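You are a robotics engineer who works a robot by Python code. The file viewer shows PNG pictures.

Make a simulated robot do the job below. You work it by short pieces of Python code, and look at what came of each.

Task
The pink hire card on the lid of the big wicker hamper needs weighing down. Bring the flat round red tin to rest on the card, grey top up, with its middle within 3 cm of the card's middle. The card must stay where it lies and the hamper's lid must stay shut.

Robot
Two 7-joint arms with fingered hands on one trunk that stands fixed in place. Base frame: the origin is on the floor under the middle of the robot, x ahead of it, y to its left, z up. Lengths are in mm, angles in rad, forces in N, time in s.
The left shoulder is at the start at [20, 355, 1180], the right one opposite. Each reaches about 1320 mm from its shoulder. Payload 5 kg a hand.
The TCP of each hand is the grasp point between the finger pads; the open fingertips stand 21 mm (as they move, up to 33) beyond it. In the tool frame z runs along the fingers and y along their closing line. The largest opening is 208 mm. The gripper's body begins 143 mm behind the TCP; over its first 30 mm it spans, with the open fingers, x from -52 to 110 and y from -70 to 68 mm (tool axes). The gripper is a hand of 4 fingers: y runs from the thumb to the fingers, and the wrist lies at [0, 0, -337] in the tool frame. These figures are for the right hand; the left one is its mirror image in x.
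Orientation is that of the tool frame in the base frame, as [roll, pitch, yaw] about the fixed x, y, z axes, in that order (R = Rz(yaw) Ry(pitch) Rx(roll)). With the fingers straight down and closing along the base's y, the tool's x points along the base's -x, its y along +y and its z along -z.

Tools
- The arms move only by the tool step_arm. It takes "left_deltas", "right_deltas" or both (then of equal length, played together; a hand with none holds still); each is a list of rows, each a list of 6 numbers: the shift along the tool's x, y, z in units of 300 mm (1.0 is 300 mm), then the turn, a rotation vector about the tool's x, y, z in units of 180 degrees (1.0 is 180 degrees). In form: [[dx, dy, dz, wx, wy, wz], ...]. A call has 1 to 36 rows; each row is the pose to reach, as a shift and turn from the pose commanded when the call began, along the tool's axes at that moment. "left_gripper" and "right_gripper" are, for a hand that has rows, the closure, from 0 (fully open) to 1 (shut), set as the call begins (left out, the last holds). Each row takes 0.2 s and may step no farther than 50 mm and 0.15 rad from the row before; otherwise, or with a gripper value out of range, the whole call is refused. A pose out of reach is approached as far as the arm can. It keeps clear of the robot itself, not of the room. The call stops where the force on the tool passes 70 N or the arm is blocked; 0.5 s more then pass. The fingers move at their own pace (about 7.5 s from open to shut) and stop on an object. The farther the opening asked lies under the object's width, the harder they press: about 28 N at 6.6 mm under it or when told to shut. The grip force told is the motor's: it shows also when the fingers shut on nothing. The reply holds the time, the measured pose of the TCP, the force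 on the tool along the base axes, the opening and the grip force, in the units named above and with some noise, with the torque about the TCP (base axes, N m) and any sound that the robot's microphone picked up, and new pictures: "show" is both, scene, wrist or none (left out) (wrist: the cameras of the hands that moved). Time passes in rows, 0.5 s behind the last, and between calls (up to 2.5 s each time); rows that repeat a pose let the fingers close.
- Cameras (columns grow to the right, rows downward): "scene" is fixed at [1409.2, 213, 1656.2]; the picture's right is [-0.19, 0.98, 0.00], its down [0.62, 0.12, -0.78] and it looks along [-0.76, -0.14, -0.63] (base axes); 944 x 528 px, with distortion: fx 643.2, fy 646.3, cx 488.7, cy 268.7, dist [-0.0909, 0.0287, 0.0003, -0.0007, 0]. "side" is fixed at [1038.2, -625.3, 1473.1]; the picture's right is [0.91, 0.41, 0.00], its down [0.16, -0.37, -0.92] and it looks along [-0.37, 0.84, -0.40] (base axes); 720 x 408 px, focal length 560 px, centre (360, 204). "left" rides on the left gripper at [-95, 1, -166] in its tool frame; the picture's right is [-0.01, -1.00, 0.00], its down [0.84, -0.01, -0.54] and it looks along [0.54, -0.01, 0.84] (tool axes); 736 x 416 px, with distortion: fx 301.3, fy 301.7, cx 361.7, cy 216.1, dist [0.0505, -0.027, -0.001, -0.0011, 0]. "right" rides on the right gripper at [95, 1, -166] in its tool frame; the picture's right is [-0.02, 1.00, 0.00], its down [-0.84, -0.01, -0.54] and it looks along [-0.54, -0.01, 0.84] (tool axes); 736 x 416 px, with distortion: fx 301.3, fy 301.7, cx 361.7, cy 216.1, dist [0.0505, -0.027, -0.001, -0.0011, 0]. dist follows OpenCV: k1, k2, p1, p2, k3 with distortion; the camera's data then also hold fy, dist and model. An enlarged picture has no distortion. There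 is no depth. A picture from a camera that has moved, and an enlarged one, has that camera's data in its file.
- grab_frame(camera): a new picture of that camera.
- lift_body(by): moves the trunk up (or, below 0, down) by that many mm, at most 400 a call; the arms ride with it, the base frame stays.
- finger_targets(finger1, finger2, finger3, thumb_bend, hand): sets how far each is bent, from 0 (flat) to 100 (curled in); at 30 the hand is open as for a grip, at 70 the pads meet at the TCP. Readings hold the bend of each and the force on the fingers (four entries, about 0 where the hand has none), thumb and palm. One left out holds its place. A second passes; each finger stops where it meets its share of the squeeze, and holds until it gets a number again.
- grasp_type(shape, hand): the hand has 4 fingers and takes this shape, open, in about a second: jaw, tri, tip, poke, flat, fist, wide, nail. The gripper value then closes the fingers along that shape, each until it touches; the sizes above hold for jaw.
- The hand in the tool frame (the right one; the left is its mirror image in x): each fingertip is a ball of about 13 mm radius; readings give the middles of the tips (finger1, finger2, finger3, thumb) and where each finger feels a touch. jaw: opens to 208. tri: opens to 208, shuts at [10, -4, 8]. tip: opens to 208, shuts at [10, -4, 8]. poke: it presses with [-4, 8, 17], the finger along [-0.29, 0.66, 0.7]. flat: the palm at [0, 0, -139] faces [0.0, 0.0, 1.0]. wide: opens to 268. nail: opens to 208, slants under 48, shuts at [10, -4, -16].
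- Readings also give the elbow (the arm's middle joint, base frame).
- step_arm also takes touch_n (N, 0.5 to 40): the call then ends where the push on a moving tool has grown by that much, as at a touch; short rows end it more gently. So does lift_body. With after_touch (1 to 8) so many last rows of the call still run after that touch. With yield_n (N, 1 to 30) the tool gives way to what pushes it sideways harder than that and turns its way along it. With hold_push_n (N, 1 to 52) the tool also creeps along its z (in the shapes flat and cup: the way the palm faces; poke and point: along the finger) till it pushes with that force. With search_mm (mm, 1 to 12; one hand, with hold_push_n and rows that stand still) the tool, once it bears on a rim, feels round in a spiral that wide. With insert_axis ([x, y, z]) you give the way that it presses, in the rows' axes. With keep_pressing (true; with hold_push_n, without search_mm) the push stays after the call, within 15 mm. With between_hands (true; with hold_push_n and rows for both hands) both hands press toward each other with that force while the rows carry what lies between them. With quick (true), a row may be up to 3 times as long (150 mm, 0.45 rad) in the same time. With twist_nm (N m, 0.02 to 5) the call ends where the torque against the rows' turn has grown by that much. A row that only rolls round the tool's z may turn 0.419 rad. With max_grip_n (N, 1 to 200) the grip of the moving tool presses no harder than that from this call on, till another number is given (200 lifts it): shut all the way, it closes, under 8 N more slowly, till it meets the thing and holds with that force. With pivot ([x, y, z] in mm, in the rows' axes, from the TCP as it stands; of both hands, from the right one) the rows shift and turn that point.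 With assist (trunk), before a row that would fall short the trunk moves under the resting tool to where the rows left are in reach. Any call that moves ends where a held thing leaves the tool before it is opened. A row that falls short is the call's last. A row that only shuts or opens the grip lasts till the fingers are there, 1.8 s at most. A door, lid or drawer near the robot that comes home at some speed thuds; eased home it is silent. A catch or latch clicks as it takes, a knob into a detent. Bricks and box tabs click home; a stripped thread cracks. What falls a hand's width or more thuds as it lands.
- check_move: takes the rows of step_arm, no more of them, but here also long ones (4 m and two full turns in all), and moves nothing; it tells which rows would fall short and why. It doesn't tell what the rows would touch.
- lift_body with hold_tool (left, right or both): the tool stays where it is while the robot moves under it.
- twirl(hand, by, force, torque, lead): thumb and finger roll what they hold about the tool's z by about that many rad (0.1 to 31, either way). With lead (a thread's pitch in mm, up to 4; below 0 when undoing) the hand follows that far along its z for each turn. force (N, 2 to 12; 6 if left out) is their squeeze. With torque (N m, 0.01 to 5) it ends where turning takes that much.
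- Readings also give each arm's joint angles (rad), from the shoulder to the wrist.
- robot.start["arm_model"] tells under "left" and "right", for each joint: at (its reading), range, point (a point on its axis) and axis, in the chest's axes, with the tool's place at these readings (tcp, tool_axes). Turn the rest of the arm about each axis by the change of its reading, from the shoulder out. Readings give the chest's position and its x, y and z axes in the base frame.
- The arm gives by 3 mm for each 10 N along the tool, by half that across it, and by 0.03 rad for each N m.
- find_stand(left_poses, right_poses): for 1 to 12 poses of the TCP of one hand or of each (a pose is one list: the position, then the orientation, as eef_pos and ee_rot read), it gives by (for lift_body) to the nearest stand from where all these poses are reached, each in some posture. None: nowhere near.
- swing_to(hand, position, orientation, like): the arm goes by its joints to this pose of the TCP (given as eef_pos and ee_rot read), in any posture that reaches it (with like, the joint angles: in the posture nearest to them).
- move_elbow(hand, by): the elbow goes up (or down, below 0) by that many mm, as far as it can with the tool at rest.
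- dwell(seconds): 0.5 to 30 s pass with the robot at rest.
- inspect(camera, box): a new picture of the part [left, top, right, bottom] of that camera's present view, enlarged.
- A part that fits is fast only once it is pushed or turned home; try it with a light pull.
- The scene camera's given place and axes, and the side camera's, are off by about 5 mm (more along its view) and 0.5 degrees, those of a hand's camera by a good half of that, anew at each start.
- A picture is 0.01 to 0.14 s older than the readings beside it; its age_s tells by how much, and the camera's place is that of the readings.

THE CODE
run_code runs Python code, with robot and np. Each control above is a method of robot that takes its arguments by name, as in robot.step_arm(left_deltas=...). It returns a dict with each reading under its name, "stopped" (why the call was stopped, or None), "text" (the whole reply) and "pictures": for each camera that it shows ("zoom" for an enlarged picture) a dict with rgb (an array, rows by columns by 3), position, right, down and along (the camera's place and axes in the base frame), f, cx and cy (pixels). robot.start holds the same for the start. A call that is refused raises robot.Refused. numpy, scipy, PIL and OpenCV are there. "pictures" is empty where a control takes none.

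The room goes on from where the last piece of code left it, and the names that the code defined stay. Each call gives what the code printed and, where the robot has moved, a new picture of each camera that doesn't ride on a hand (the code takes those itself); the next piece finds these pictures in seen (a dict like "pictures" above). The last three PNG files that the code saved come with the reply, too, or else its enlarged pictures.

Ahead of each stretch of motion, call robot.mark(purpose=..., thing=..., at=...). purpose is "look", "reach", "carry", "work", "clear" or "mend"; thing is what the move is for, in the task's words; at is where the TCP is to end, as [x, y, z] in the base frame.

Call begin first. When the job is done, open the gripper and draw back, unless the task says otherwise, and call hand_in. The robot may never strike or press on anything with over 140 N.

Request:
begin()

```text
The code runs in /workdir/runs/start0.
time: 0.0
left_eef_pos: [400.7, 242.8, 1233.5]
left_ee_rot: [3.142, 0.0, -3.02]
left_wrist_force: [-0.2, -0.1, -0.7]
left_moment: [0.01, -0.01, -0.03]
left_grip_width: 207.7
left_grasp_force: 0.1
left_shape: jaw
left_bend: [30.0, 30.0, 30.0, 30.0]
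left_finger forces: [0.0, 0.0, 0.0, 0.0, 0.0, 0.1]
left_fingertips: [[-28.7, 117.3, 7.7], [29.6, 116.7, 7.8], [29.2, -117.6, 8.8], [-28.6, -116.6, 8.2]]
left_joint angles: [1.95, 0.7, -1.072, 2.094, -0.887, 2.011, 0.18]
left_elbow: [397.7, 659.2, 1345.6]
right_eef_pos: [647.9, -187.2, 1295.1]
right_ee_rot: [-3.14, 0.0, -3.021]
right_wrist_force: [0.6, 0.7, 0.0]
right_moment: [0.02, -0.01, -0.03]
right_grip_width: 207.9
right_grasp_force: 0.0
right_shape: jaw
right_bend: [30.0, 30.0, 30.0, 30.0]
right_finger forces: [0.1, 0.0, 0.0, 0.0, 0.1, 0.0]
right_fingertips: [[29.4, 116.2, 9.5], [-29.0, 116.3, 9.1], [-29.2, -116.7, 9.7], [29.3, -116.8, 8.0]]
right_joint angles: [2.082, 0.456, -1.395, 1.421, 2.004, -2.011, -0.585]
right_elbow: [431.0, -545.8, 1416.4]
trunk travel left (down, up): [-558.0, 63.0]
chest position: [0.6, 0.8, 1180.3]
chest axes: [[1.0, 0.0, -0.0013], [0.0, 1.0, 0.0], [0.0013, 0.0, 1.0]]
at 0 s; pictures: scene, side
```

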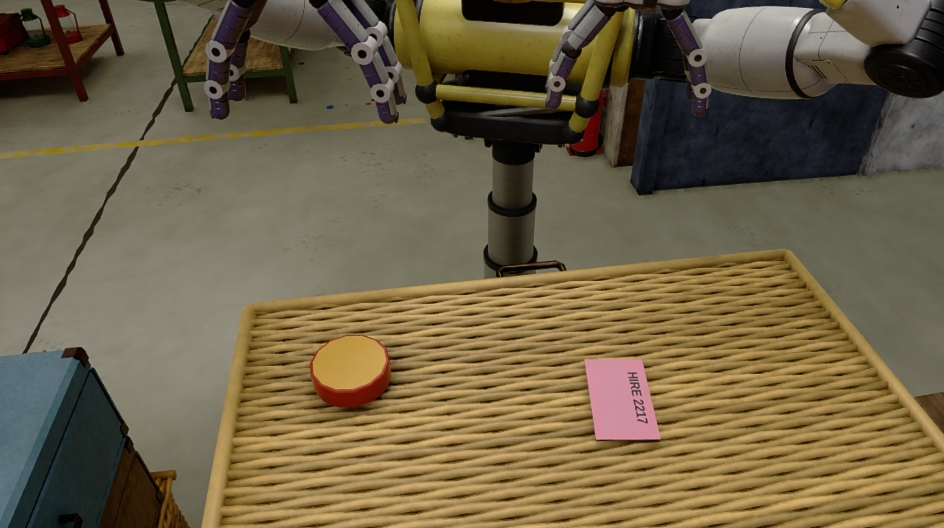

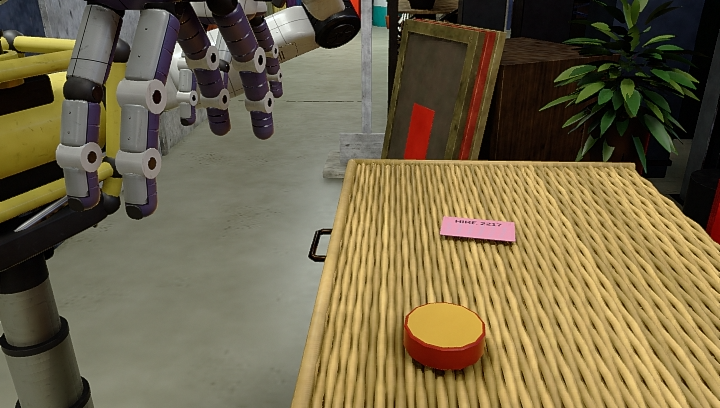

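```python
from PIL import Image
print(robot.start.keys())
print(robot.start['arm_model'])
a=robot.inspect(camera='scene',box=[280,310,420,430]); 
b=robot.inspect(camera='side',box=[385,285,505,385])
c=robot.inspect(camera='scene',box=[560,340,690,460])
for r in (a,b,c):
    p=r['pictures']['zoom']; print({k:(v if k!='rgb' else v.shape) for k,v in p.items()})
for k,p in robot.start['pictures'].items(): print(k,{k:(v if k!='rgb' else v.shape) for k,v in p.items()})
```

```text
dict_keys(['stopped', 'text', 'time', 'left_eef_pos', 'left_ee_rot', 'left_wrist_force', 'left_moment', 'left_grip_width', 'left_grasp_force', 'left_shape', 'left_bend', 'left_finger forces', 'left_fingertips', 'left_joint angles', 'left_elbow', 'right_eef_pos', 'right_ee_rot', 'right_wrist_force', 'right_moment', 'right_grip_width', 'right_grasp_force', 'right_shape', 'right_bend', 'right_finger forces', 'right_fingertips', 'right_joint angles', 'right_elbow', 'trunk travel left (down, up)', 'chest position', 'chest axes', 'pictures', 'arm_model'])
{'left': {'at': [1.95023, 0.69988, -1.07111, 2.09422, -0.8875, 2.00992, 0.17907], 'range': [[-1.15192, 2.96706], [-0.40143, 2.56563], [-2.56563, 2.56563], [0.03491, 2.51327], [-2.86234, 2.86234], [-2.00713, 2.00713], [-3.00197, 3.00197]], 'point': [[20.0, 268.6, 0.0], [20.0, 355.3, 0.0], [128.7, 453.8, 43.3], [395.0, 658.6, 168.7], [416.3, 530.9, 254.0], [399.0, 241.9, 390.0], [399.1, 241.9, 335.0]], 'axis': [[0.0, -1.0, 0.0], [-0.3703, 0.0, 0.9289], [-0.7105, -0.6442, -0.2833], [0.6118, -0.3665, -0.701], [0.0539, 0.9034, -0.4253], [0.9983, -0.059, 0.0013], [-0.0013, 0.0003, 1.0]], 'slides': [False, False, False, False, False, False, False], 'tcp': [399.5, 241.8, 52.9], 'tool_axes': [[-0.9928, -0.1198, -0.0013], [-0.1198, 0.9928, -0.0004], [0.0013, -0.0003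, -1.0]]}, 'right': {'at': [2.08165, 0.45518, -1.39417, 1.4214, 2.00346, -2.00992, -0.58416], 'range': [[-1.15192, 2.96706], [-0.40143, 2.56563], [-2.56563, 2.56563], [0.03491, 2.51327], [-2.86234, 2.86234], [-2.00713, 2.00713], [-3.00197, 3.00197]], 'point': [[20.0, -268.6, 0.0], [20.0, -355.3, 0.0], [139.8, -422.5, 67.1], [430.2, -546.5, 237.4], [518.3, -445.7, 315.6], [647.9, -187.0, 451.9], [647.9, -186.9, 396.9]], 'axis': [[0.0, -1.0, 0.0], [0.4889, 0.0, -0.8723], [0.7835, -0.4396, 0.4392], [-0.5487, -0.1578, 0.821], [0.405, 0.809, 0.4261], [0.894, -0.448, 0.0007], [0.0011, 0.0005, -1.0]], 'slides': [False, False, False, False, False, False, False], 'tcp': [648.2, -186.8, 114.8], 'tool_axes': [[-0.9929, -0.1193, -0.0011], [-0.1193, 0.9929, 0.0004], [0.0011, 0.0005, -1.0]]}}
{'position': array([1409.2,  213. , 1656.2]), 'right': array([-0.1864,  0.9825,  0.    ]), 'down': array([ 0.6178,  0.1172, -0.7775]), 'along': array([-0.7639, -0.145 , -0.6288]), 'f': 2765.3, 'cx': 1074.7, 'cy': -176.9, 'age_s': 0.096, 'rgb': (523, 944, 3)}
{'position': array([1038.2, -625.3, 1473.1]), 'right': array([0.9131, 0.4078, 0.    ]), 'down': array([ 0.1639, -0.367 , -0.9157]), 'along': array([-0.3734,  0.8361, -0.4019]), 'f': 2286.8, 'cx': 13.2, 'cy': -330.5, 'age_s': 0.084, 'rgb': (408, 720, 3)}
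{'position': array([1409.2,  213. , 1656.2]), 'right': array([-0.1864,  0.9825,  0.    ]), 'down': array([ 0.6178,  0.1172, -0.7775]), 'along': array([-0.7639, -0.145 , -0.6288]), 'f': 2747.5, 'cx': -118.1, 'cy': -303.8, 'age_s': 0.096, 'rgb': (523, 944, 3)}
scene {'position': array([1409.2,  213. , 1656.2]), 'right': array([-0.1864,  0.9825,  0.    ]), 'down': array([ 0.6178,  0.1172, -0.7775]), 'along': array([-0.7639, -0.145 , -0.6288]), 'f': 643.2, 'cx': 488.7, 'cy': 268.7, 'fy': 646.3, 'dist': array([-0.0909,  0.0287,  0.0003, -0.0007,  0.    ]), 'model': 'radial', 'age_s': 0.096, 'rgb': (528, 944, 3)}
right {'position': array([ 555.7, -195.8, 1459.7]), 'right': array([-1.064e-01,  9.943e-01, -8.000e-04]), 'down': array([0.8382, 0.0901, 0.5378]), 'along': array([ 0.5348,  0.0566, -0.843 ]), 'f': 301.3, 'cx': 361.7, 'cy': 216.1, 'fy': 301.7, 'dist': array([ 0.0505, -0.027 , -0.001 , -0.0011,  0.    ]), 'model': 'radial', 'age_s': 0.02, 'rgb': (416, 736, 3)}
left {'position': array([ 494.6,  253.4, 1399.2]), 'right': array([ 1.333e-01, -9.911e-01,  3.000e-04]), 'down': array([-0.8341, -0.112 ,  0.5403]), 'along': array([-0.5354, -0.0722, -0.8415]), 'f': 301.3, 'cx': 361.7, 'cy': 216.1, 'fy': 301.7, 'dist': array([ 0.0505, -0.027 , -0.001 , -0.0011,  0.    ]), 'model': 'radial', 'age_s': 0.049, 'rgb': (416, 736, 3)}
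side {'position': array([1038.2, -625.3, 1473.1]), 'right': array([0.9131, 0.4078, 0.    ]), 'down': array([ 0.1639, -0.367 , -0.9157]), 'along': array([-0.3734,  0.8361, -0.4019]), 'f': 560.5, 'cx': 360.0, 'cy': 204.0, 'age_s': 0.084, 'rgb': (408, 720, 3)}
at 0 s; pictures: 002_zoom.png, 003_zoom.png, 004_zoom.png
```

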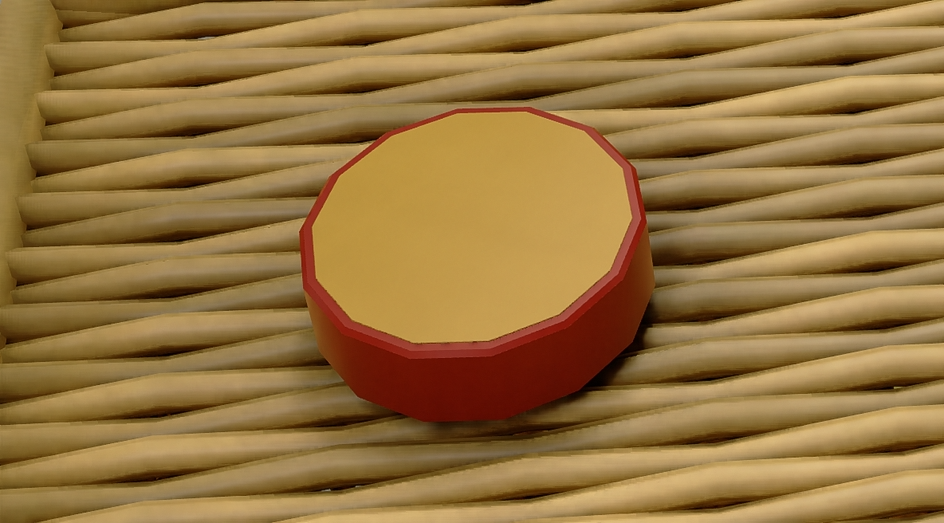

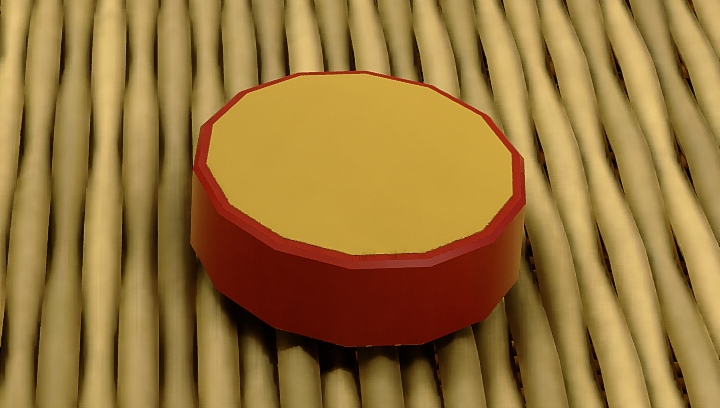

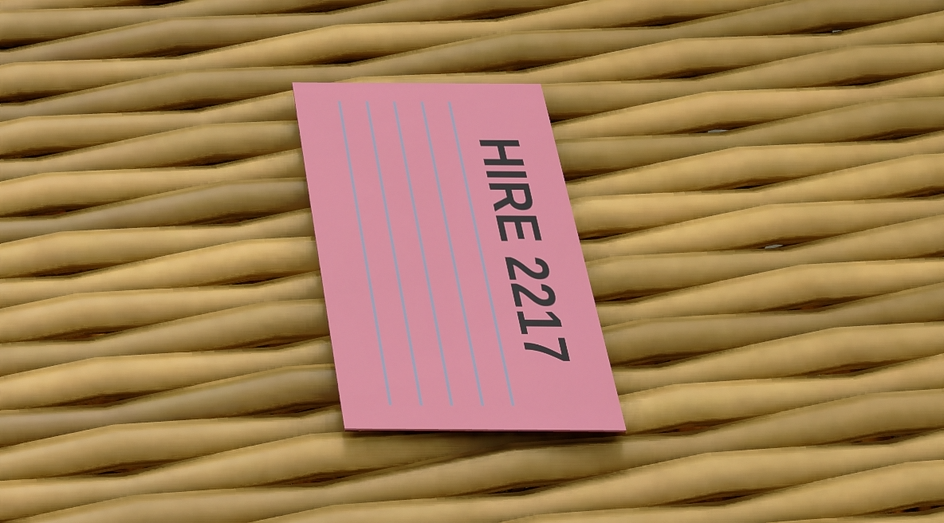

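```python
import cv2
Za,Zb,Zc=[r['pictures']['zoom'] for r in (a,b,c)]
d=robot.inspect(camera='side',box=[425,200,535,260]); Zd=d['pictures']['zoom']
Image.fromarray(Zd['rgb']).save('d.png')
P0=robot.start['pictures']
Image.fromarray(P0['right']['rgb']).save('r.png');Image.fromarray(P0['left']['rgb']).save('l.png')
def ray(p,u,v):
    if 'dist' in p:
        K=np.array([[p['f'],0,p['cx']],[0,p['fy'],p['cy']],[0,0,1]])
        x,y=cv2.undistortPoints(np.array([[[u,v]]],float),K,np.array(p['dist']))[0,0]
    else: x,y=(u-p['cx'])/p['f'],(v-p['cy'])/p['f']
    d=np.array(p['right'])*x+np.array(p['down'])*y+np.array(p['along'])
    return np.array(p['position']),d/np.linalg.norm(d)
def tri(*rs):
    A=np.zeros((3,3));B=np.zeros(3)
    for o,d in rs:
        M=np.eye(3)-np.outer(d,d);A+=M;B+=M@o
    X=np.linalg.solve(A,B)
    return X,[round(float(np.linalg.norm(np.cross(X-o,d))),1) for o,d in rs]
def onz(p,u,v,z):
    o,d=ray(p,u,v);return o+d*(z-o[2])/d[2]
def proj(p,X):
    q=np.array(X)-p['position'];x,y,z=q@p['right'],q@p['down'],q@p['along'];x/=z;y/=z
    if 'dist' in p:
        k1,k2,p1,p2,_=p['dist'];r=x*x+y*y;s=1+k1*r+k2*r*r
        x,y=x*s+2*p1*x*y+p2*(r+2*x*x),y*s+p1*(r+2*y*y)+2*p2*x*y
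    return np.array([p['f']*x+p['cx'],p.get('fy',p['f'])*y+p['cy']])
print(tri(ray(Za,472,226),ray(Zb,359,160)))
```

```text
(array([ 900.68390562,  -61.42007469, 1060.89617872]), [0.4, 0.4])
at 0 s; pictures: d.png, r.png, l.png
```

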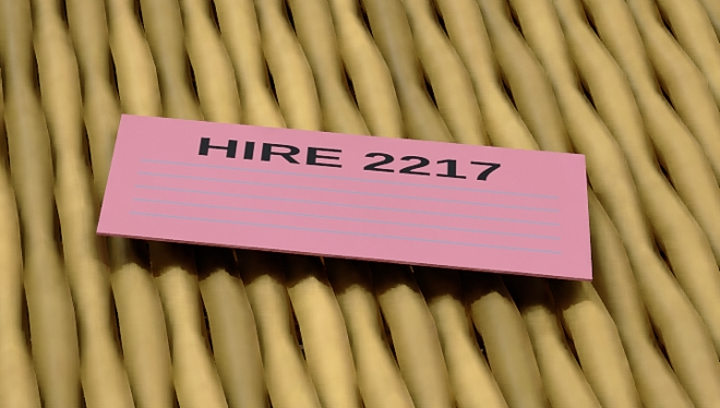

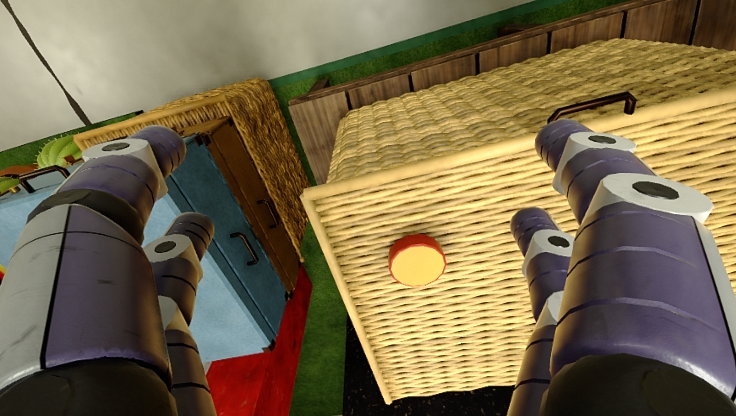

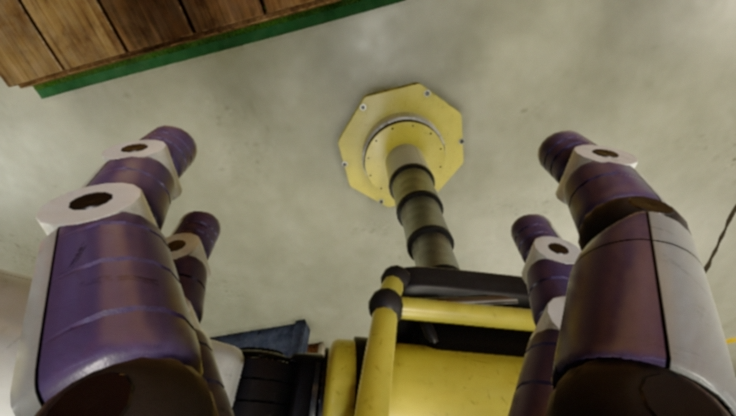

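```python
np.set_printoptions(precision=2,suppress=True)
# card: scene corners vs side corners
cs=[(293,83),(541,85),(626,431),(345,429)]
cd=[(97,232),(122,114),(585,154),(592,278)]
C=[]
for s,t in zip(cs,cd):
    X,e=tri(ray(Zc,*s),ray(Zd,*t));C.append(X);print(X,e)
C=np.array(C);print(C.mean(0),[np.linalg.norm(C[i]-C[i-1]) for i in range(4)])
print('tin',tri(ray(Za,472,226),ray(Zb,359,160),ray(P0['right'],417.5,266)))
# rim
for Z,pts in ((Za,[(300,231),(303,288),(341,335),(409,358),(492,356),(568,327),(623,277),(646,219),(636,168),(595,128),(531,107),(457,109),(387,132),(331,176)]),(Zb,[(193,167),(200,126),(240,92),(299,72),(364,70),(431,85),(490,115),(524,159),(526,203),(494,243),(431,265),(352,268),(276,250),(220,214)])):
    Q=np.array([onz(Z,*p,1060) for p in pts]);m=Q.mean(0);print(m,np.linalg.norm(Q-m,axis=1))
for z in (1020,1025,1030,1035):
    print(z,[np.linalg.norm(onz(Zb,*p,z)[:2]-[900.7,-61.4]).round(1) for p in [(191,244),(217,291),(272,328),(347,347),(424,344),(484,319)]],[np.linalg.norm(onz(Za,*p,z)[:2]-[900.7,-61.4]).round(1) for p in [(320,352),(357,397),(422,421),(503,417),(578,390),(632,340),(655,283)]])
S=P0['scene'];D=P0['side']
for uv in [(247,306),(789,251),(944,440),(207,528)]: print('lid',onz(S,*uv,1030))
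for uv in [(349,160),(637,164),(720,240),(293,408)]: print('lid',onz(D,*uv,1030))
for uv in [(304,193),(387,403),(736,92)]: print('lid',onz(P0['right'],*uv,1030))
print(tri(ray(S,789,251),ray(D,349,161)))
print('handle',tri(ray(S,560,262),ray(D,318,231)),tri(ray(S,500,268),ray(D,310,257)))
```

```text
[ 810.13  228.95 1030.92] [1.5, 1.5]
[ 795.3   304.41 1030.23] [2.1, 2.1]
[ 921.53  327.55 1031.76] [2.6, 2.6]
[ 936.16  252.22 1032.39] [2.2, 2.2]
[ 865.78  278.28 1031.32] [np.float64(128.16803720253287), np.float64(76.90660442335178), np.float64(128.34428732578286), np.float64(76.74325425622193)]
tin (array([ 900.8 ,  -61.23, 1061.06]), [0.5, 0.4, 0.3])
[ 900.44  -61.35 1060.  ] [50.04 50.3  50.74 50.03 50.2  50.23 49.87 49.85 50.09 49.9  49.75 49.79
 50.22 49.81]
[ 900.48  -61.22 1060.  ] [50.28 50.31 49.61 50.29 50.54 50.24 50.7  50.09 50.21 50.63 49.9  50.12
 50.75 50.52]
1020 [np.float64(50.4), np.float64(43.4), np.float64(38.0), np.float64(35.3), np.float64(37.4), np.float64(42.8)] [np.float64(50.3), np.float64(45.4), np.float64(40.9), np.float64(38.3), np.float64(40.3), np.float64(44.0), np.float64(49.4)]
1025 [np.float64(49.7), np.float64(45.8), np.float64(43.0), np.float64(41.3), np.float64(42.3), np.float64(45.0)] [np.float64(49.9), np.float64(47.0), np.float64(44.3), np.float64(42.5), np.float64(44.0), np.float64(46.0), np.float64(49.3)]
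1030 [np.float64(49.9), np.float64(48.9), np.float64(48.2), np.float64(47.4), np.float64(47.5), np.float64(48.0)] [np.float64(49.9), np.float64(49.0), np.float64(47.8), np.float64(46.7), np.float64(47.8), np.float64(48.3), np.float64(49.6)]
1035 [np.float64(50.9), np.float64(52.5), np.float64(53.5), np.float64(53.4), np.float64(52.8), np.float64(51.5)] [np.float64(50.3), np.float64(51.3), np.float64(51.5), np.float64(51.0), np.float64(51.6), np.float64(50.9), np.float64(50.4)]
lid [ 799.03 -262.4  1030.  ]
lid [ 511.68  543.02 1030.  ]
lid [ 867.55  670.76 1030.  ]
lid [1129.29 -142.63 1030.  ]
lid [ 495.51  525.24 1030.  ]
lid [1125.3   775.32 1030.  ]
lid [1253.25  408.07 1030.  ]
lid [ 783.32 -231.26 1030.  ]
lid [ 794.47 -263.93 1030.  ]
lid [1423.33  -33.34 1030.  ]
lid [ 580.75  309.29 1030.  ]
(array([ 484.07,  552.74, 1014.31]), [2.9, 2.9])
handle (array([ 597.66,  174.93, 1019.8 ]), [0.3, 0.3]) (array([ 631.27,   83.51, 1020.3 ]), [0.2, 0.2])
at 0 s; pictures: none, as the robot has not moved
```

```python
from scipy.spatial.transform import Rotation as Ro, Slerp
st=robot.start
def meas(r,h): return np.array(r[h+'_eef_pos'],float),Ro.from_euler('xyz',r[h+'_ee_rot'])
cmd={h:meas(st,h) for h in ('left','right')}
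def RR(x,z):
    x=np.array(x,float);z=np.array(z,float);z/=np.linalg.norm(z);x-=z*(x@z);x/=np.linalg.norm(x)
    return Ro.from_matrix(np.c_[x,np.cross(z,x),z])
def rows(h,poses):
    p0,R0=cmd[h]
    return [list(R0.inv().apply(p-p0)/300)+list((R0.inv()*R).as_rotvec()/np.pi) for p,R in poses]
def steps(h,poses):
    P=[cmd[h]]+poses
    return max(np.linalg.norm(P[i+1][0]-P[i][0]) for i in range(len(poses))),max((P[i][1].inv()*P[i+1][1]).magnitude() for i in range(len(poses)))
def ss(t): t=np.clip(t,0,1);return t*t*(3-2*t)
def bez(pts,t):
    pts=[np.array(p,float) for p in pts]
    while len(pts)>1: pts=[a*(1-t)+b*t for a,b in zip(pts[:-1],pts[1:])]
    return pts[0]
def path(h,ctrl,R1,n,r0=0,r1=1):
    p0,R0=cmd[h];rv=(R0.inv()*R1).as_rotvec()
    return [(bez([p0]+ctrl,ss(i/n)),R0*Ro.from_rotvec(rv*ss((i/n-r0)/(r1-r0)))) for i in range(1,n+1)]
def pl(p,R): return [float(v) for v in p]+[float(v) for v in R.as_euler('xyz')]
TIN=np.array([900.6,-61.3]);CARD=C.mean(0)
Rpick=RR([0,1,0],[0,0,-1]);RhR=RR([0,0,1],[0,1,0]);RhL=RR([-1,0,0],[0,-1,0]);Rpl=RR([-0.983,-0.182,0],[0,0,-1])
H=np.array([820,100,1220.])
print(robot.find_stand(right_poses=[pl([*TIN,1067],Rpick),pl([*TIN,1140],Rpick),pl(H-[0,20,0],RhR)],left_poses=[pl(H+[0,20,0],RhL),pl(H+[0,120,0],RhL),pl([866,278,1068],Rpl)])['text'])
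pp=path('right',[[800,-110,1270],[*TIN,1215],[*TIN,1135]],Rpick,20,0,0.95)
print(steps('right',pp))
print(robot.check_move(right_deltas=rows('right',pp))['text'])
full=[pp[5],pp[9],pp[13],pp[-1],(np.array([*TIN,1067]),Rpick),(np.array([*TIN,1120]),Rpick),(H-[0,20,0],RhR),(H-[0,20,0],RhR)]
fl=[cmd['left']]*6+[(H+[0,120,0],RhL),(H+[0,22,0],RhL)]
print(robot.check_move(right_deltas=rows('right',full),left_deltas=rows('left',fl))['text'])
```

```text
solution.py:74: UserWarning: Gimbal lock detected. Setting third angle to zero since it is not possible to uniquely determine all angles.
by: None
(np.float64(28.48676719382255), 0.1334074562461599)
every row is in reach
right fingertips at the last pose, as now bent (base frame): [[1017.0, -32.0, 1125.0], [1017.0, -90.0, 1125.0], [785.0, -90.0, 1125.0], [784.0, -32.0, 1126.0]]
every row is in reach
left fingertips at the last pose, as now bent (base frame): [[848.0, 112.0, 1102.0], [790.0, 112.0, 1102.0], [790.0, 112.0, 1336.0], [848.0, 112.0, 1336.0]]
right fingertips at the last pose, as now bent (base frame): [[937.0, 89.0, 1248.0], [937.0, 89.0, 1190.0], [705.0, 90.0, 1191.0], [704.0, 88.0, 1249.0]]
at 0 s; pictures: scene, side
```

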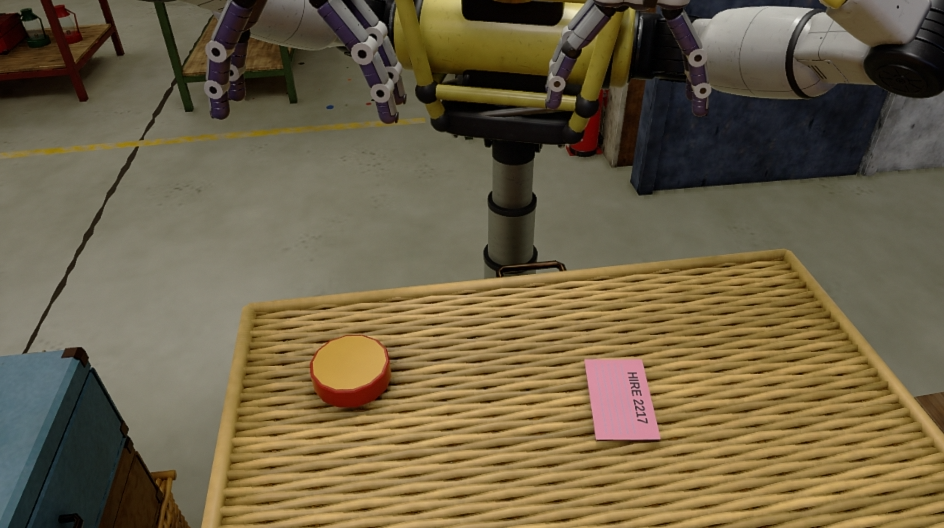

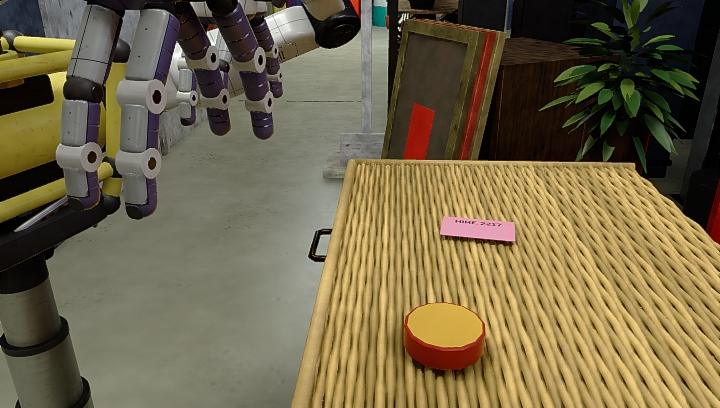

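```python
import warnings;warnings.simplefilter('ignore')
for q in [pl([*TIN,1067],Rpick),pl([*TIN,1140],Rpick),pl(H-[0,20,0],RhR)]: print('R',np.array(q),robot.find_stand(right_poses=[q])['text'])
for q in [pl(H+[0,20,0],RhL),pl(H+[0,120,0],RhL),pl([866,278,1068],Rpl)]: print('L',np.array(q),robot.find_stand(left_poses=[q])['text'])
fr=full+[(H-[0,140,0],RhR),(np.array([760,-140,1240.]),RhR),(np.array([760,-140,1240.]),RhR)]
fl2=fl+[fl[-1],(np.array([866,278,1120.]),Rpl),(np.array([866,278,1066.]),Rpl)]
print(robot.check_move(right_deltas=rows('right',fr),left_deltas=rows('left',fl2))['text'])
AM=st['arm_model']
for h in AM:
    P=np.array(AM[h]['point']);print(h,np.linalg.norm(P[3]-P[1]),np.linalg.norm(P[5]-P[3]))
def fk(h,q):
    m=AM[h];R=Ro.identity();t=np.zeros(3);pts=[]
    for a,p,q0,qi in zip(m['axis'],m['point'],m['at'],q):
        p=np.array(p);pts.append(R.apply(p)+t)
        r=Ro.from_rotvec(np.array(a)/np.linalg.norm(a)*(qi-q0))
        t=R.apply(p-r.apply(p))+t;R=R*r
    return R.apply(m['tcp'])+t,R,np.array(pts)
q=list(AM['right']['at'])
for e in (0.035,0.2,0.4,0.6,0.8):
    q[3]=e;_,_,pts=fk('right',q);print(e,np.linalg.norm(pts[5]-pts[1]))
for z in (1067,1110,1135,1200): print(z,np.linalg.norm(np.array([*TIN,z+337])-[20,-355,1180]))
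print([round(np.linalg.norm(p+[0,0,337]-np.array([20,-355,1180]))) for p,_ in pp])
```

```text
R [ 900.6   -61.3  1067.      3.14    0.      1.57] by: None
R [ 900.6   -61.3  1140.      3.14    0.      1.57] by: None
R [ 820.     80.   1220.     -1.57   -1.57    0.  ] by: 0.0
L [ 820.    120.   1220.     -1.57    0.     -3.14] by: 0.0
L [ 820.    220.   1220.     -1.57    0.     -3.14] by: 0.0
L [ 866.    278.   1068.     -3.14    0.     -2.96] by: 0.0
every row is in reach
left fingertips at the last pose, as now bent (base frame): [[873.0, 397.0, 1057.0], [815.0, 386.0, 1057.0], [858.0, 156.0, 1057.0], [915.0, 167.0, 1057.0]]
right fingertips at the last pose, as now bent (base frame): [[877.0, -131.0, 1268.0], [877.0, -131.0, 1210.0], [645.0, -130.0, 1210.0], [644.0, -132.0, 1268.0]]
left 510.955555797175 471.8353314451982
right 511.0579614877357 471.85144908117
0.035 981.2428603121562
0.2 982.6217642368016
0.4 975.3487038466925
0.6 958.3463162318725
0.8 931.785358462266
1067 954.9303901332285
1110 965.9218653700722
1135 973.12899967065
1200 994.5677704410092
[794, 802, 814, 829, 846, 865, 885, 904, 922, 938, 951, 962, 970, 975, 977, 977, 976, 975, 974, 973]
at 0 s; pictures: scene, side
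```

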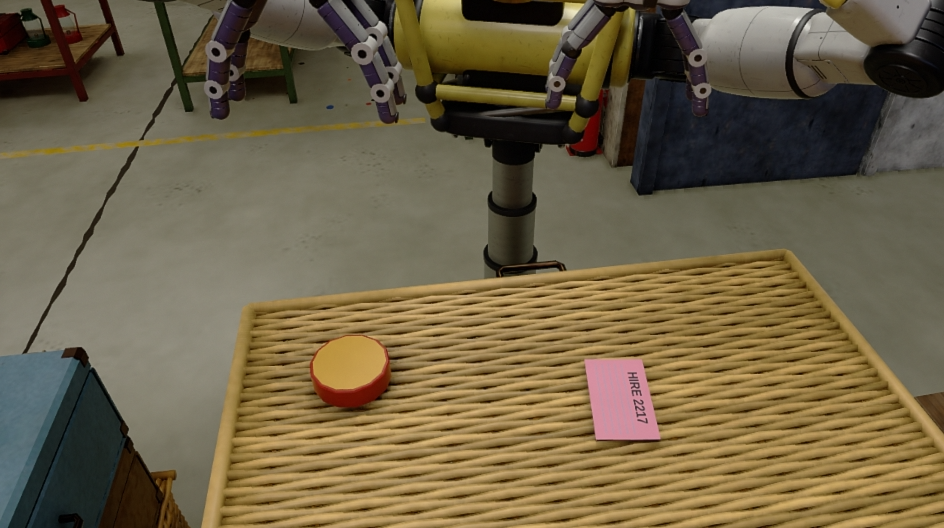

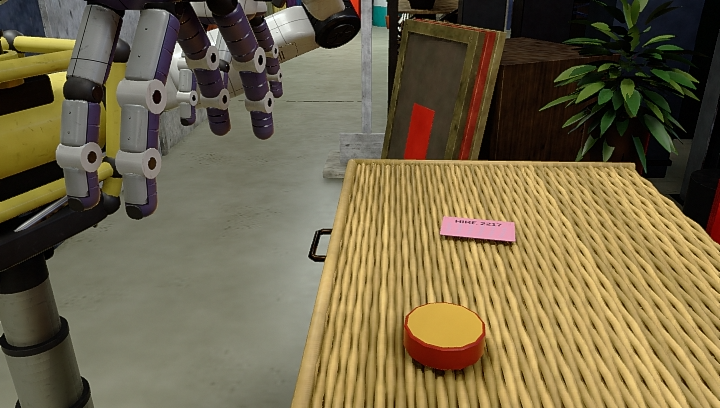

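```python
def go(poses,**kw):
    args={h+'_deltas':rows(h,p) for h,p in poses.items()}
    r=robot.step_arm(**args,**kw)
    for h,p in poses.items():
        cmd[h]=p[-1] if not r['stopped'] else meas(r,h)
    print(r['text']);return r
pp=path('right',[[790,-115,1240],[890,-66,1175],[*TIN,1115]],Rpick,20,0,0.95)
print(steps('right',pp),[round(np.linalg.norm(p+[0,0,337]-np.array([20,-355,1180]))) for p,_ in pp])
t=robot.check_move(right_deltas=rows('right',pp))['text'];print(t)
if t.startswith('every row'):
    robot.mark(purpose='reach',thing='flat round red tin',at=[*TIN,1067])
    r=go({'right':pp},right_gripper=0.4,show='wrist')
    W1=r['pictures']['right'];Image.fromarray(W1['rgb']).save('r.png')
```

```text
(np.float64(28.968682883284714), 0.1334074562461599) [794, 800, 809, 821, 836, 852, 869, 886, 903, 919, 932, 944, 953, 959, 964, 966, 967, 968, 967, 967]
every row is in reach
right fingertips at the last pose, as now bent (base frame): [[1017.0, -32.0, 1105.0], [1017.0, -90.0, 1105.0], [785.0, -90.0, 1105.0], [784.0, -32.0, 1106.0]]
time: 4.4
left_eef_pos: [400.8, 242.8, 1233.5]
left_ee_rot: [3.142, 0.0, -3.02]
left_wrist_force: [-0.6, 0.4, 1.0]
left_moment: [-0.02, 0.03, -0.01]
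left_grip_width: 207.7
left_grasp_force: 0.1
left_shape: jaw
left_bend: [30.0, 30.0, 30.0, 30.0]
left_finger forces: [0.1, 0.1, 0.1, 0.0, 0.0, 0.0]
left_fingertips: [[-28.7, 117.3, 7.7], [29.6, 116.7, 7.8], [29.2, -117.6, 8.8], [-28.6, -116.6, 8.2]]
left_joint angles: [1.95, 0.7, -1.072, 2.094, -0.888, 2.009, 0.18]
left_elbow: [394.6, 658.9, 1347.2]
right_eef_pos: [901.7, -60.1, 1114.2]
right_ee_rot: [-3.139, -0.006, 1.568]
right_wrist_force: [-0.1, -1.0, 0.1]
right_moment: [0.01, 0.01, -0.03]
right_grip_width: 123.5
right_grasp_force: 0.1
right_shape: jaw
right_bend: [46.0, 46.0, 46.0, 47.0]
right_finger forces: [0.0, 0.0, 0.0, 0.0, 0.0, 0.0]
right_fingertips: [[28.2, 74.9, 7.9], [-29.3, 75.3, 7.5], [-29.2, -75.0, 8.3], [29.2, -75.3, 7.9]]
right_joint angles: [1.948, -0.082, -1.89, 0.496, 2.058, -1.74, 0.562]
right_elbow: [496.3, -278.3, 1355.3]
right joints allow a turn about the tool's z of: [2.443, -3.491]
trunk travel left (down, up): [-558.0, 63.0]
chest position: [-0.3, -0.5, 1180.4]
chest axes: [[1.0, 0.0, -0.0014], [0.0, 1.0, 0.0], [0.0014, 0.0, 1.0]]
at 4 s; pictures: scene, side, r.png
```

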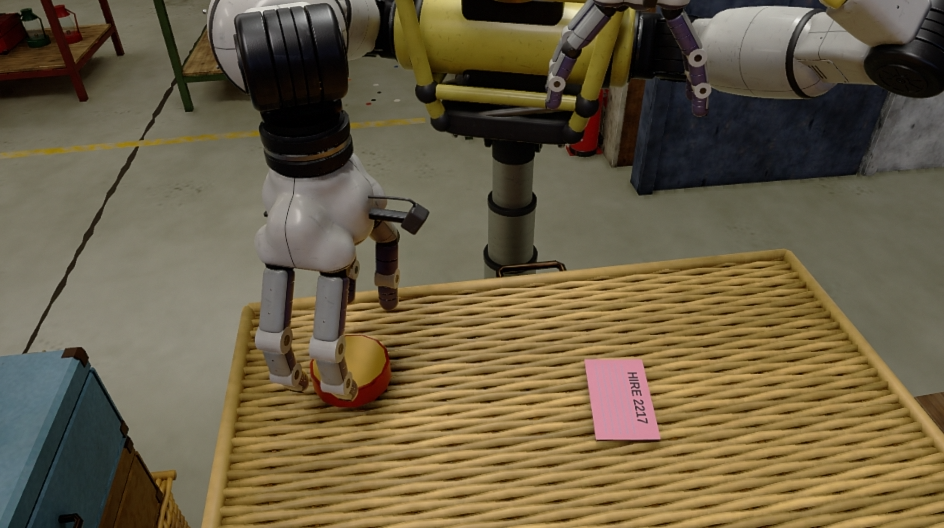

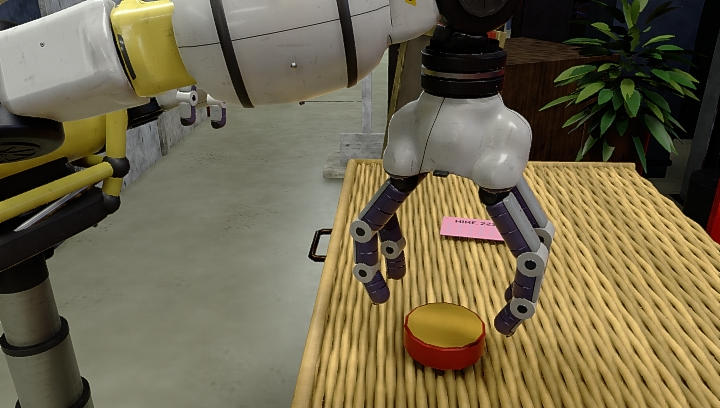

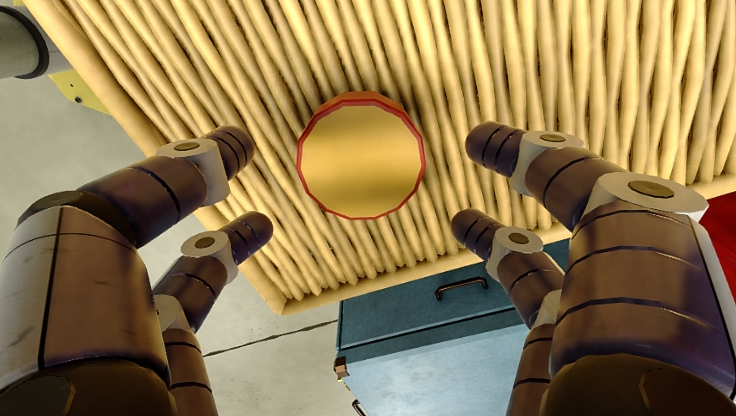

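```python
from scipy.optimize import least_squares
def tips(r,h):
    p,R=meas(r,h);return p+R.apply(np.array(r[h+'_fingertips']))
def overlay(Z,pts=(),circ=(),name='o.png'):
    im=Z['rgb'].copy()
    for X in pts:
        u=proj(Z,X);dist=(X-Z['position'])@Z['along']
        cv2.circle(im,tuple(int(round(v)) for v in u),int(13*Z['f']/dist),(0,255,0),1,cv2.LINE_AA)
    for c,n,rad in circ:
        n=np.array(n,float);a=np.cross(n,[1,0.1,0]);a/=np.linalg.norm(a);b=np.cross(n,a)
        U=np.array([proj(Z,np.array(c)+rad*(a*np.cos(t)+b*np.sin(t))) for t in np.linspace(0,2*np.pi,60)])
        cv2.polylines(im,[np.round(U).astype(np.int32)],True,(0,255,255),1,cv2.LINE_AA)
    Image.fromarray(im).save(name)
Zw=robot.inspect(camera='right',box=[195,70,530,265])['pictures']['zoom']
Zs=robot.inspect(camera='side',box=[340,240,570,380])['pictures']['zoom']
for Z,n in ((Zw,'w.png'),(Zs,'s.png')):
    overlay(Z,tips(r,'right'),[([*TIN,1060],[0,0,1],50),([*TIN,1031],[0,0,1],50)],n)
```

```text
at 4 s; pictures: w.png, s.png
```

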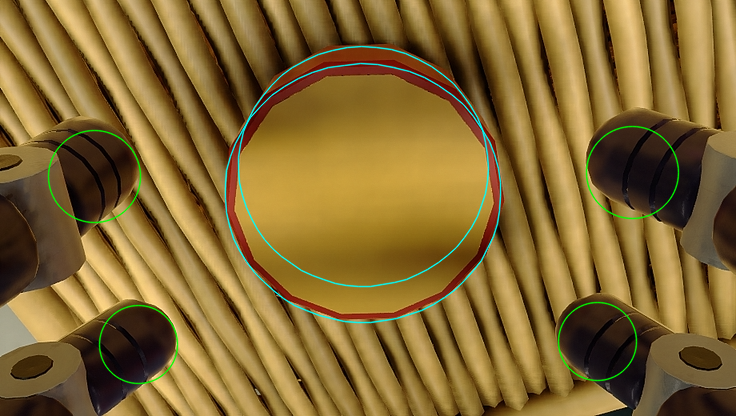

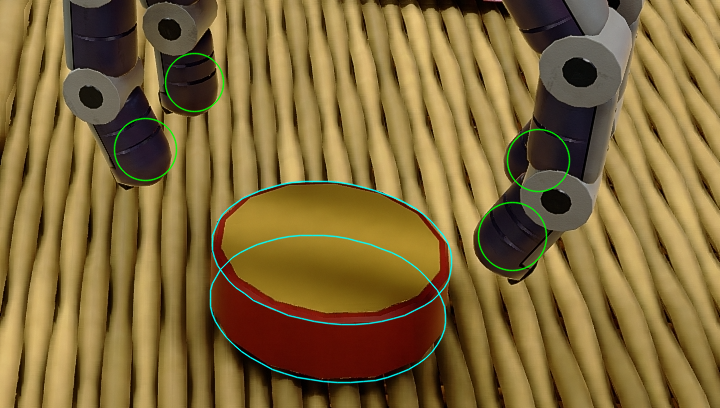

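```python
Z1=robot.inspect(camera='side',box=[460,280,570,345])['pictures']['zoom']
Z2=robot.inspect(camera='side',box=[330,250,440,315])['pictures']['zoom']
Z3=robot.inspect(camera='scene',box=[230,270,450,415])['pictures']['zoom']
for Z,n in ((Z1,'a.png'),(Z2,'b.png'),(Z3,'c.png')):
    overlay(Z,tips(r,'right'),[],n)
```

```text
at 4 s; pictures: a.png, b.png, c.png
```

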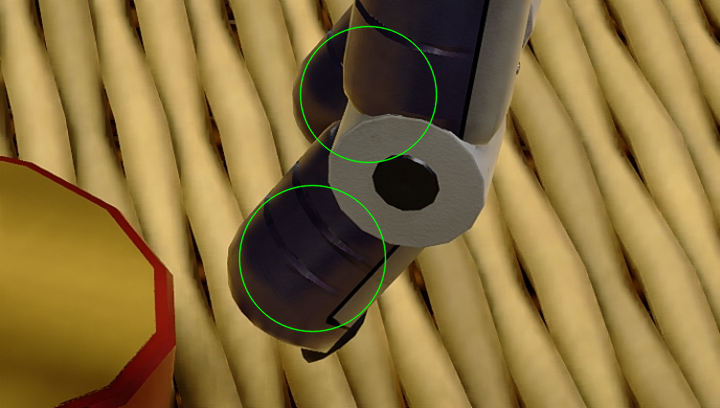

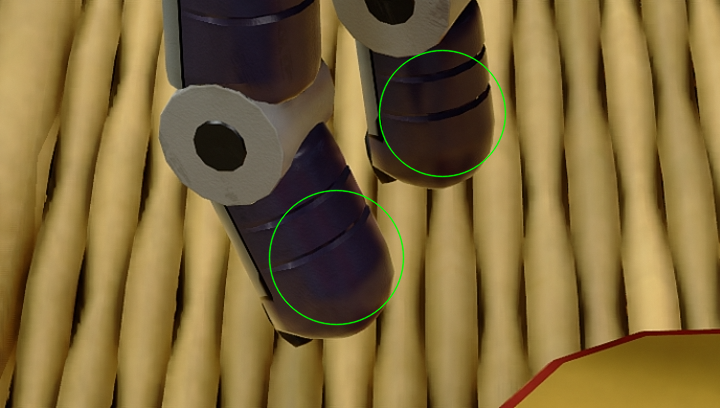

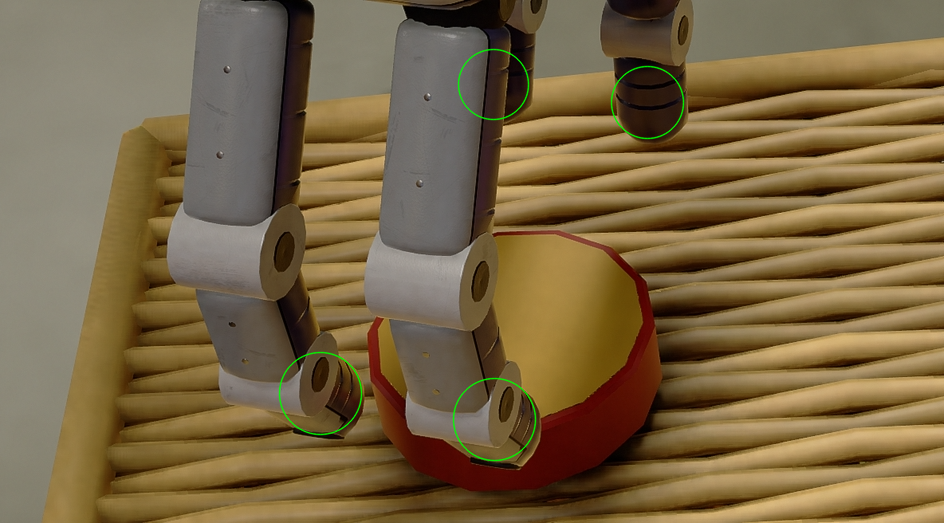

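```python
robot.mark(purpose='reach',thing='flat round red tin',at=[900.5,-61.5,1059.5])
r=go({'right':path('right',[[900.5,-61.5,1059.5]],Rpick,8)},touch_n=6)
if not r['stopped']:
    r=go({'right':[cmd['right']]},right_gripper=1,max_grip_n=22,show='wrist')
    Image.fromarray(r['pictures']['right']['rgb']).save('r.png')
Zs=robot.inspect(camera='side',box=[360,270,540,380])['pictures']['zoom'];Image.fromarray(Zs['rgb']).save('s.png')
```

```text
time: 7.2
left_eef_pos: [400.7, 242.8, 1233.6]
left_ee_rot: [3.142, 0.0, -3.02]
left_wrist_force: [0.1, -0.1, -0.3]
left_moment: [0.01, -0.01, -0.02]
left_grip_width: 207.7
left_grasp_force: 0.1
left_shape: jaw
left_bend: [30.0, 30.0, 30.0, 30.0]
left_finger forces: [0.0, 0.0, 0.0, 0.1, 0.1, 0.0]
left_fingertips: [[-28.7, 117.3, 7.7], [29.6, 116.7, 7.8], [29.2, -117.6, 8.8], [-28.6, -116.6, 8.2]]
left_joint angles: [1.951, 0.7, -1.07, 2.093, -0.887, 2.011, 0.18]
left_elbow: [394.1, 660.4, 1347.4]
right_eef_pos: [901.7, -59.6, 1059.4]
right_ee_rot: [-3.141, -0.005, 1.568]
right_wrist_force: [-0.2, -0.3, 0.4]
right_moment: [0.03, -0.02, -0.02]
right_grip_width: 123.5
right_grasp_force: 0.0
right_shape: jaw
right_bend: [46.0, 46.0, 46.0, 47.0]
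right_finger forces: [0.0, 0.0, 0.1, 0.0, 0.0, 0.0]
right_fingertips: [[28.2, 74.9, 7.9], [-29.3, 75.3, 7.5], [-29.2, -75.0, 8.3], [29.2, -75.3, 7.9]]
right_joint angles: [1.92, -0.024, -1.911, 0.641, 2.056, -1.651, 0.627]
right_elbow: [503.6, -309.5, 1342.1]
right joints allow a turn about the tool's z of: [2.443, -3.665]
trunk travel left (down, up): [-558.0, 63.0]
chest position: [1.5, -0.4, 1179.5]
chest axes: [[1.0, 0.0, -0.0014], [0.0, 1.0, 0.0001], [0.0014, -0.0001, 1.0]]
time: 9.6
left_eef_pos: [400.7, 242.9, 1233.5]
left_ee_rot: [3.142, 0.0, -3.02]
left_wrist_force: [-0.9, 0.0, 0.5]
left_mean force: [-0.08, -0.08, 0.01]
left_moment: [0.01, 0.01, -0.01]
left_grip_width: 207.7
left_grasp_force: 0.2
left_shape: jaw
left_bend: [30.0, 30.0, 30.0, 30.0]
left_finger forces: [0.0, 0.1, 0.0, 0.0, 0.0, 0.0]
left_fingertips: [[-28.7, 117.3, 7.7], [29.6, 116.7, 7.8], [29.2, -117.6, 8.8], [-28.6, -116.6, 8.2]]
left_joint angles: [1.951, 0.7, -1.07, 2.093, -0.887, 2.011, 0.18]
left_elbow: [394.5, 656.2, 1352.0]
right_eef_pos: [901.8, -59.5, 1059.1]
right_ee_rot: [-3.139, -0.004, 1.567]
right_wrist_force: [0.0, 1.1, 1.0]
right_mean force: [0.21, 0.16, -0.03]
right_moment: [-0.06, -0.01, -0.03]
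right_grip_width: 77.0
right_grasp_force: 21.7
right_shape: jaw
right_bend: [56.0, 54.0, 55.0, 55.0]
right_finger forces: [17.7, 18.7, 19.1, 0.0, 16.9, 0.0]
right_fingertips: [[29.2, 49.8, 7.7], [-28.8, 53.0, 8.2], [-28.8, -51.1, 7.7], [29.8, -48.1, 8.0]]
right_touch: [[24.9, 42.0, 8.1], [-25.6, 45.0, 8.2], [-24.8, -43.3, 7.6], [23.6, -42.1, 7.9]]
right_joint angles: [1.92, -0.024, -1.911, 0.642, 2.056, -1.649, 0.628]
right_elbow: [503.6, -309.5, 1342.1]
right joints allow a turn about the tool's z of: [2.443, -3.665]
trunk travel left (down, up): [-558.0, 63.0]
chest position: [1.5, -0.3, 1179.5]
chest axes: [[1.0, 0.0, -0.0014], [0.0, 1.0, 0.0], [0.0014, 0.0, 1.0]]
at 10 s; pictures: scene, side, r.png, s.png
```

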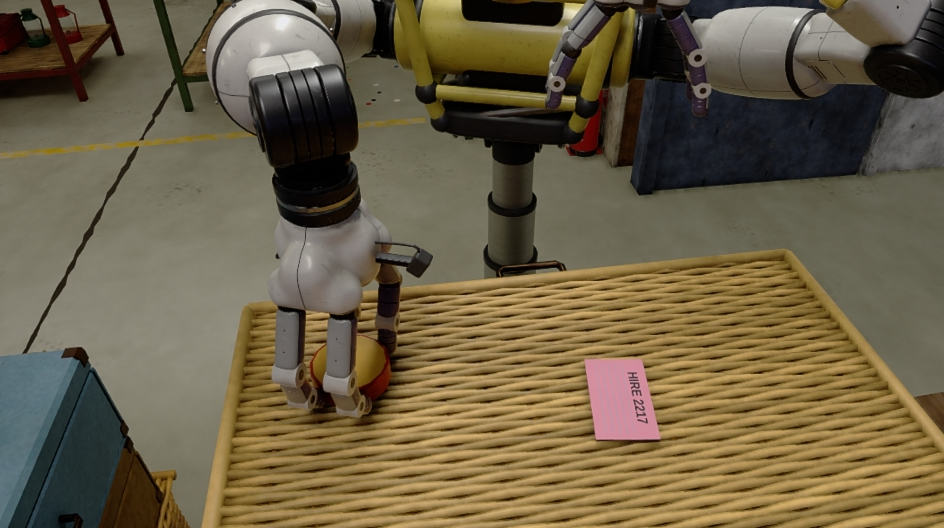

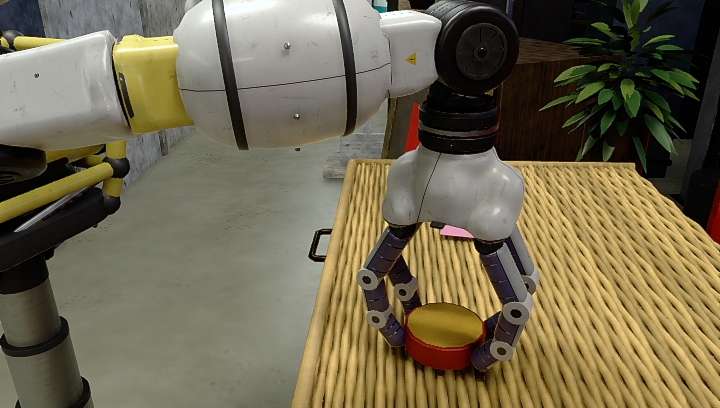

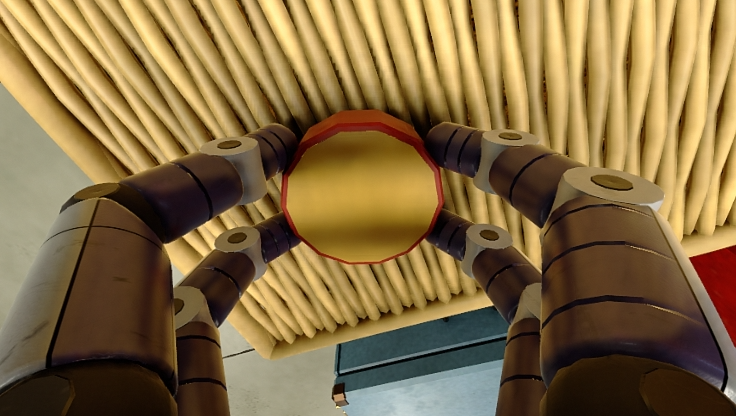

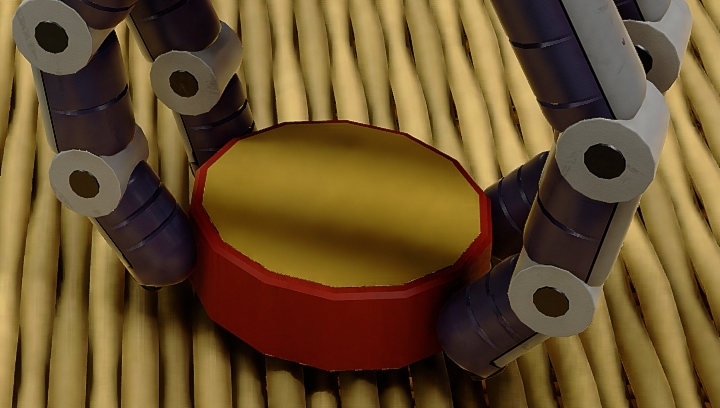

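```python
rpick=r
HR=np.array([830,95,1215.])
n=24
pr=path('right',[[900,-61.5,1160],[855,15,1215],HR],RhR,n,0.15,1)
plf=path('left',[[600,245,1235],[800,235,1215],HR+[1,23.5+70,-2.6]],RhL,n,0,0.9)
print(steps('right',pr),steps('left',plf))
t=robot.check_move(right_deltas=rows('right',pr),left_deltas=rows('left',plf))['text'];print(t)
if t.startswith('every row'):
    robot.mark(purpose='carry',thing='flat round red tin',at=list(HR))
    r=go({'right':pr,'left':plf},left_gripper=0.4,show='wrist')
    Image.fromarray(r['pictures']['right']['rgb']).save('r.png');Image.fromarray(r['pictures']['left']['rgb']).save('l.png')
```

```text
(np.float64(15.651164489726845), 0.11530730437136041) (np.float64(32.23531083507164), 0.10914881671908332)
every row is in reach
left fingertips at the last pose, as now bent (base frame): [[859.0, 179.0, 1094.0], [801.0, 179.0, 1094.0], [801.0, 179.0, 1328.0], [859.0, 179.0, 1328.0]]
right fingertips at the last pose, as now bent (base frame): [[881.0, 103.0, 1244.0], [884.0, 103.0, 1186.0], [780.0, 104.0, 1186.0], [782.0, 103.0, 1245.0]]
time: 14.9
left_eef_pos: [829.6, 186.9, 1211.5]
left_ee_rot: [-1.569, 0.001, 3.139]
left_wrist_force: [0.0, 0.2, 0.5]
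left_moment: [0.08, -0.01, 0.03]
left_grip_width: 124.9
left_grasp_force: 0.0
left_shape: jaw
left_bend: [46.0, 46.0, 46.0, 46.0]
left_finger forces: [0.0, 0.0, 0.0, 0.0, 0.0, 0.1]
left_fingertips: [[-30.0, 75.0, 9.2], [29.3, 74.8, 8.8], [28.4, -75.1, 9.5], [-29.0, -74.8, 8.9]]
left_joint angles: [1.218, 0.716, -0.866, 1.288, -0.552, 1.196, -1.192]
left_elbow: [406.1, 669.2, 1061.2]
right_eef_pos: [831.6, 95.0, 1213.7]
right_ee_rot: [0.05, -1.567, -1.625]
right_wrist_force: [0.3, 0.0, -4.0]
right_moment: [0.09, 0.02, 0.05]
right_grip_width: 76.4
right_grasp_force: 21.7
right_shape: jaw
right_bend: [56.0, 55.0, 55.0, 56.0]
right_finger forces: [18.0, 19.9, 21.6, 0.0, 18.3, 0.1]
right_fingertips: [[29.2, 49.8, 7.7], [-28.8, 53.0, 8.2], [-28.8, -51.1, 7.7], [29.8, -48.1, 8.0]]
right_touch: [[25.0, 41.5, 7.9], [-24.7, 44.6, 8.4], [-25.1, -43.1, 7.8], [23.6, -42.4, 7.8]]
right_joint angles: [1.299, 0.415, -1.028, 1.325, 2.461, -0.845, 0.459]
right_elbow: [489.1, -531.0, 1070.6]
left joints allow a turn about the tool's z of: [2.094, -4.887]
right joints allow a turn about the tool's z of: [2.793, -3.665]
trunk travel left (down, up): [-558.0, 63.0]
chest position: [1.5, -0.3, 1179.9]
chest axes: [[1.0, 0.0, -0.0014], [0.0, 1.0, 0.0], [0.0014, 0.0, 1.0]]
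at 15 s; pictures: scene, side, r.png, l.png
```

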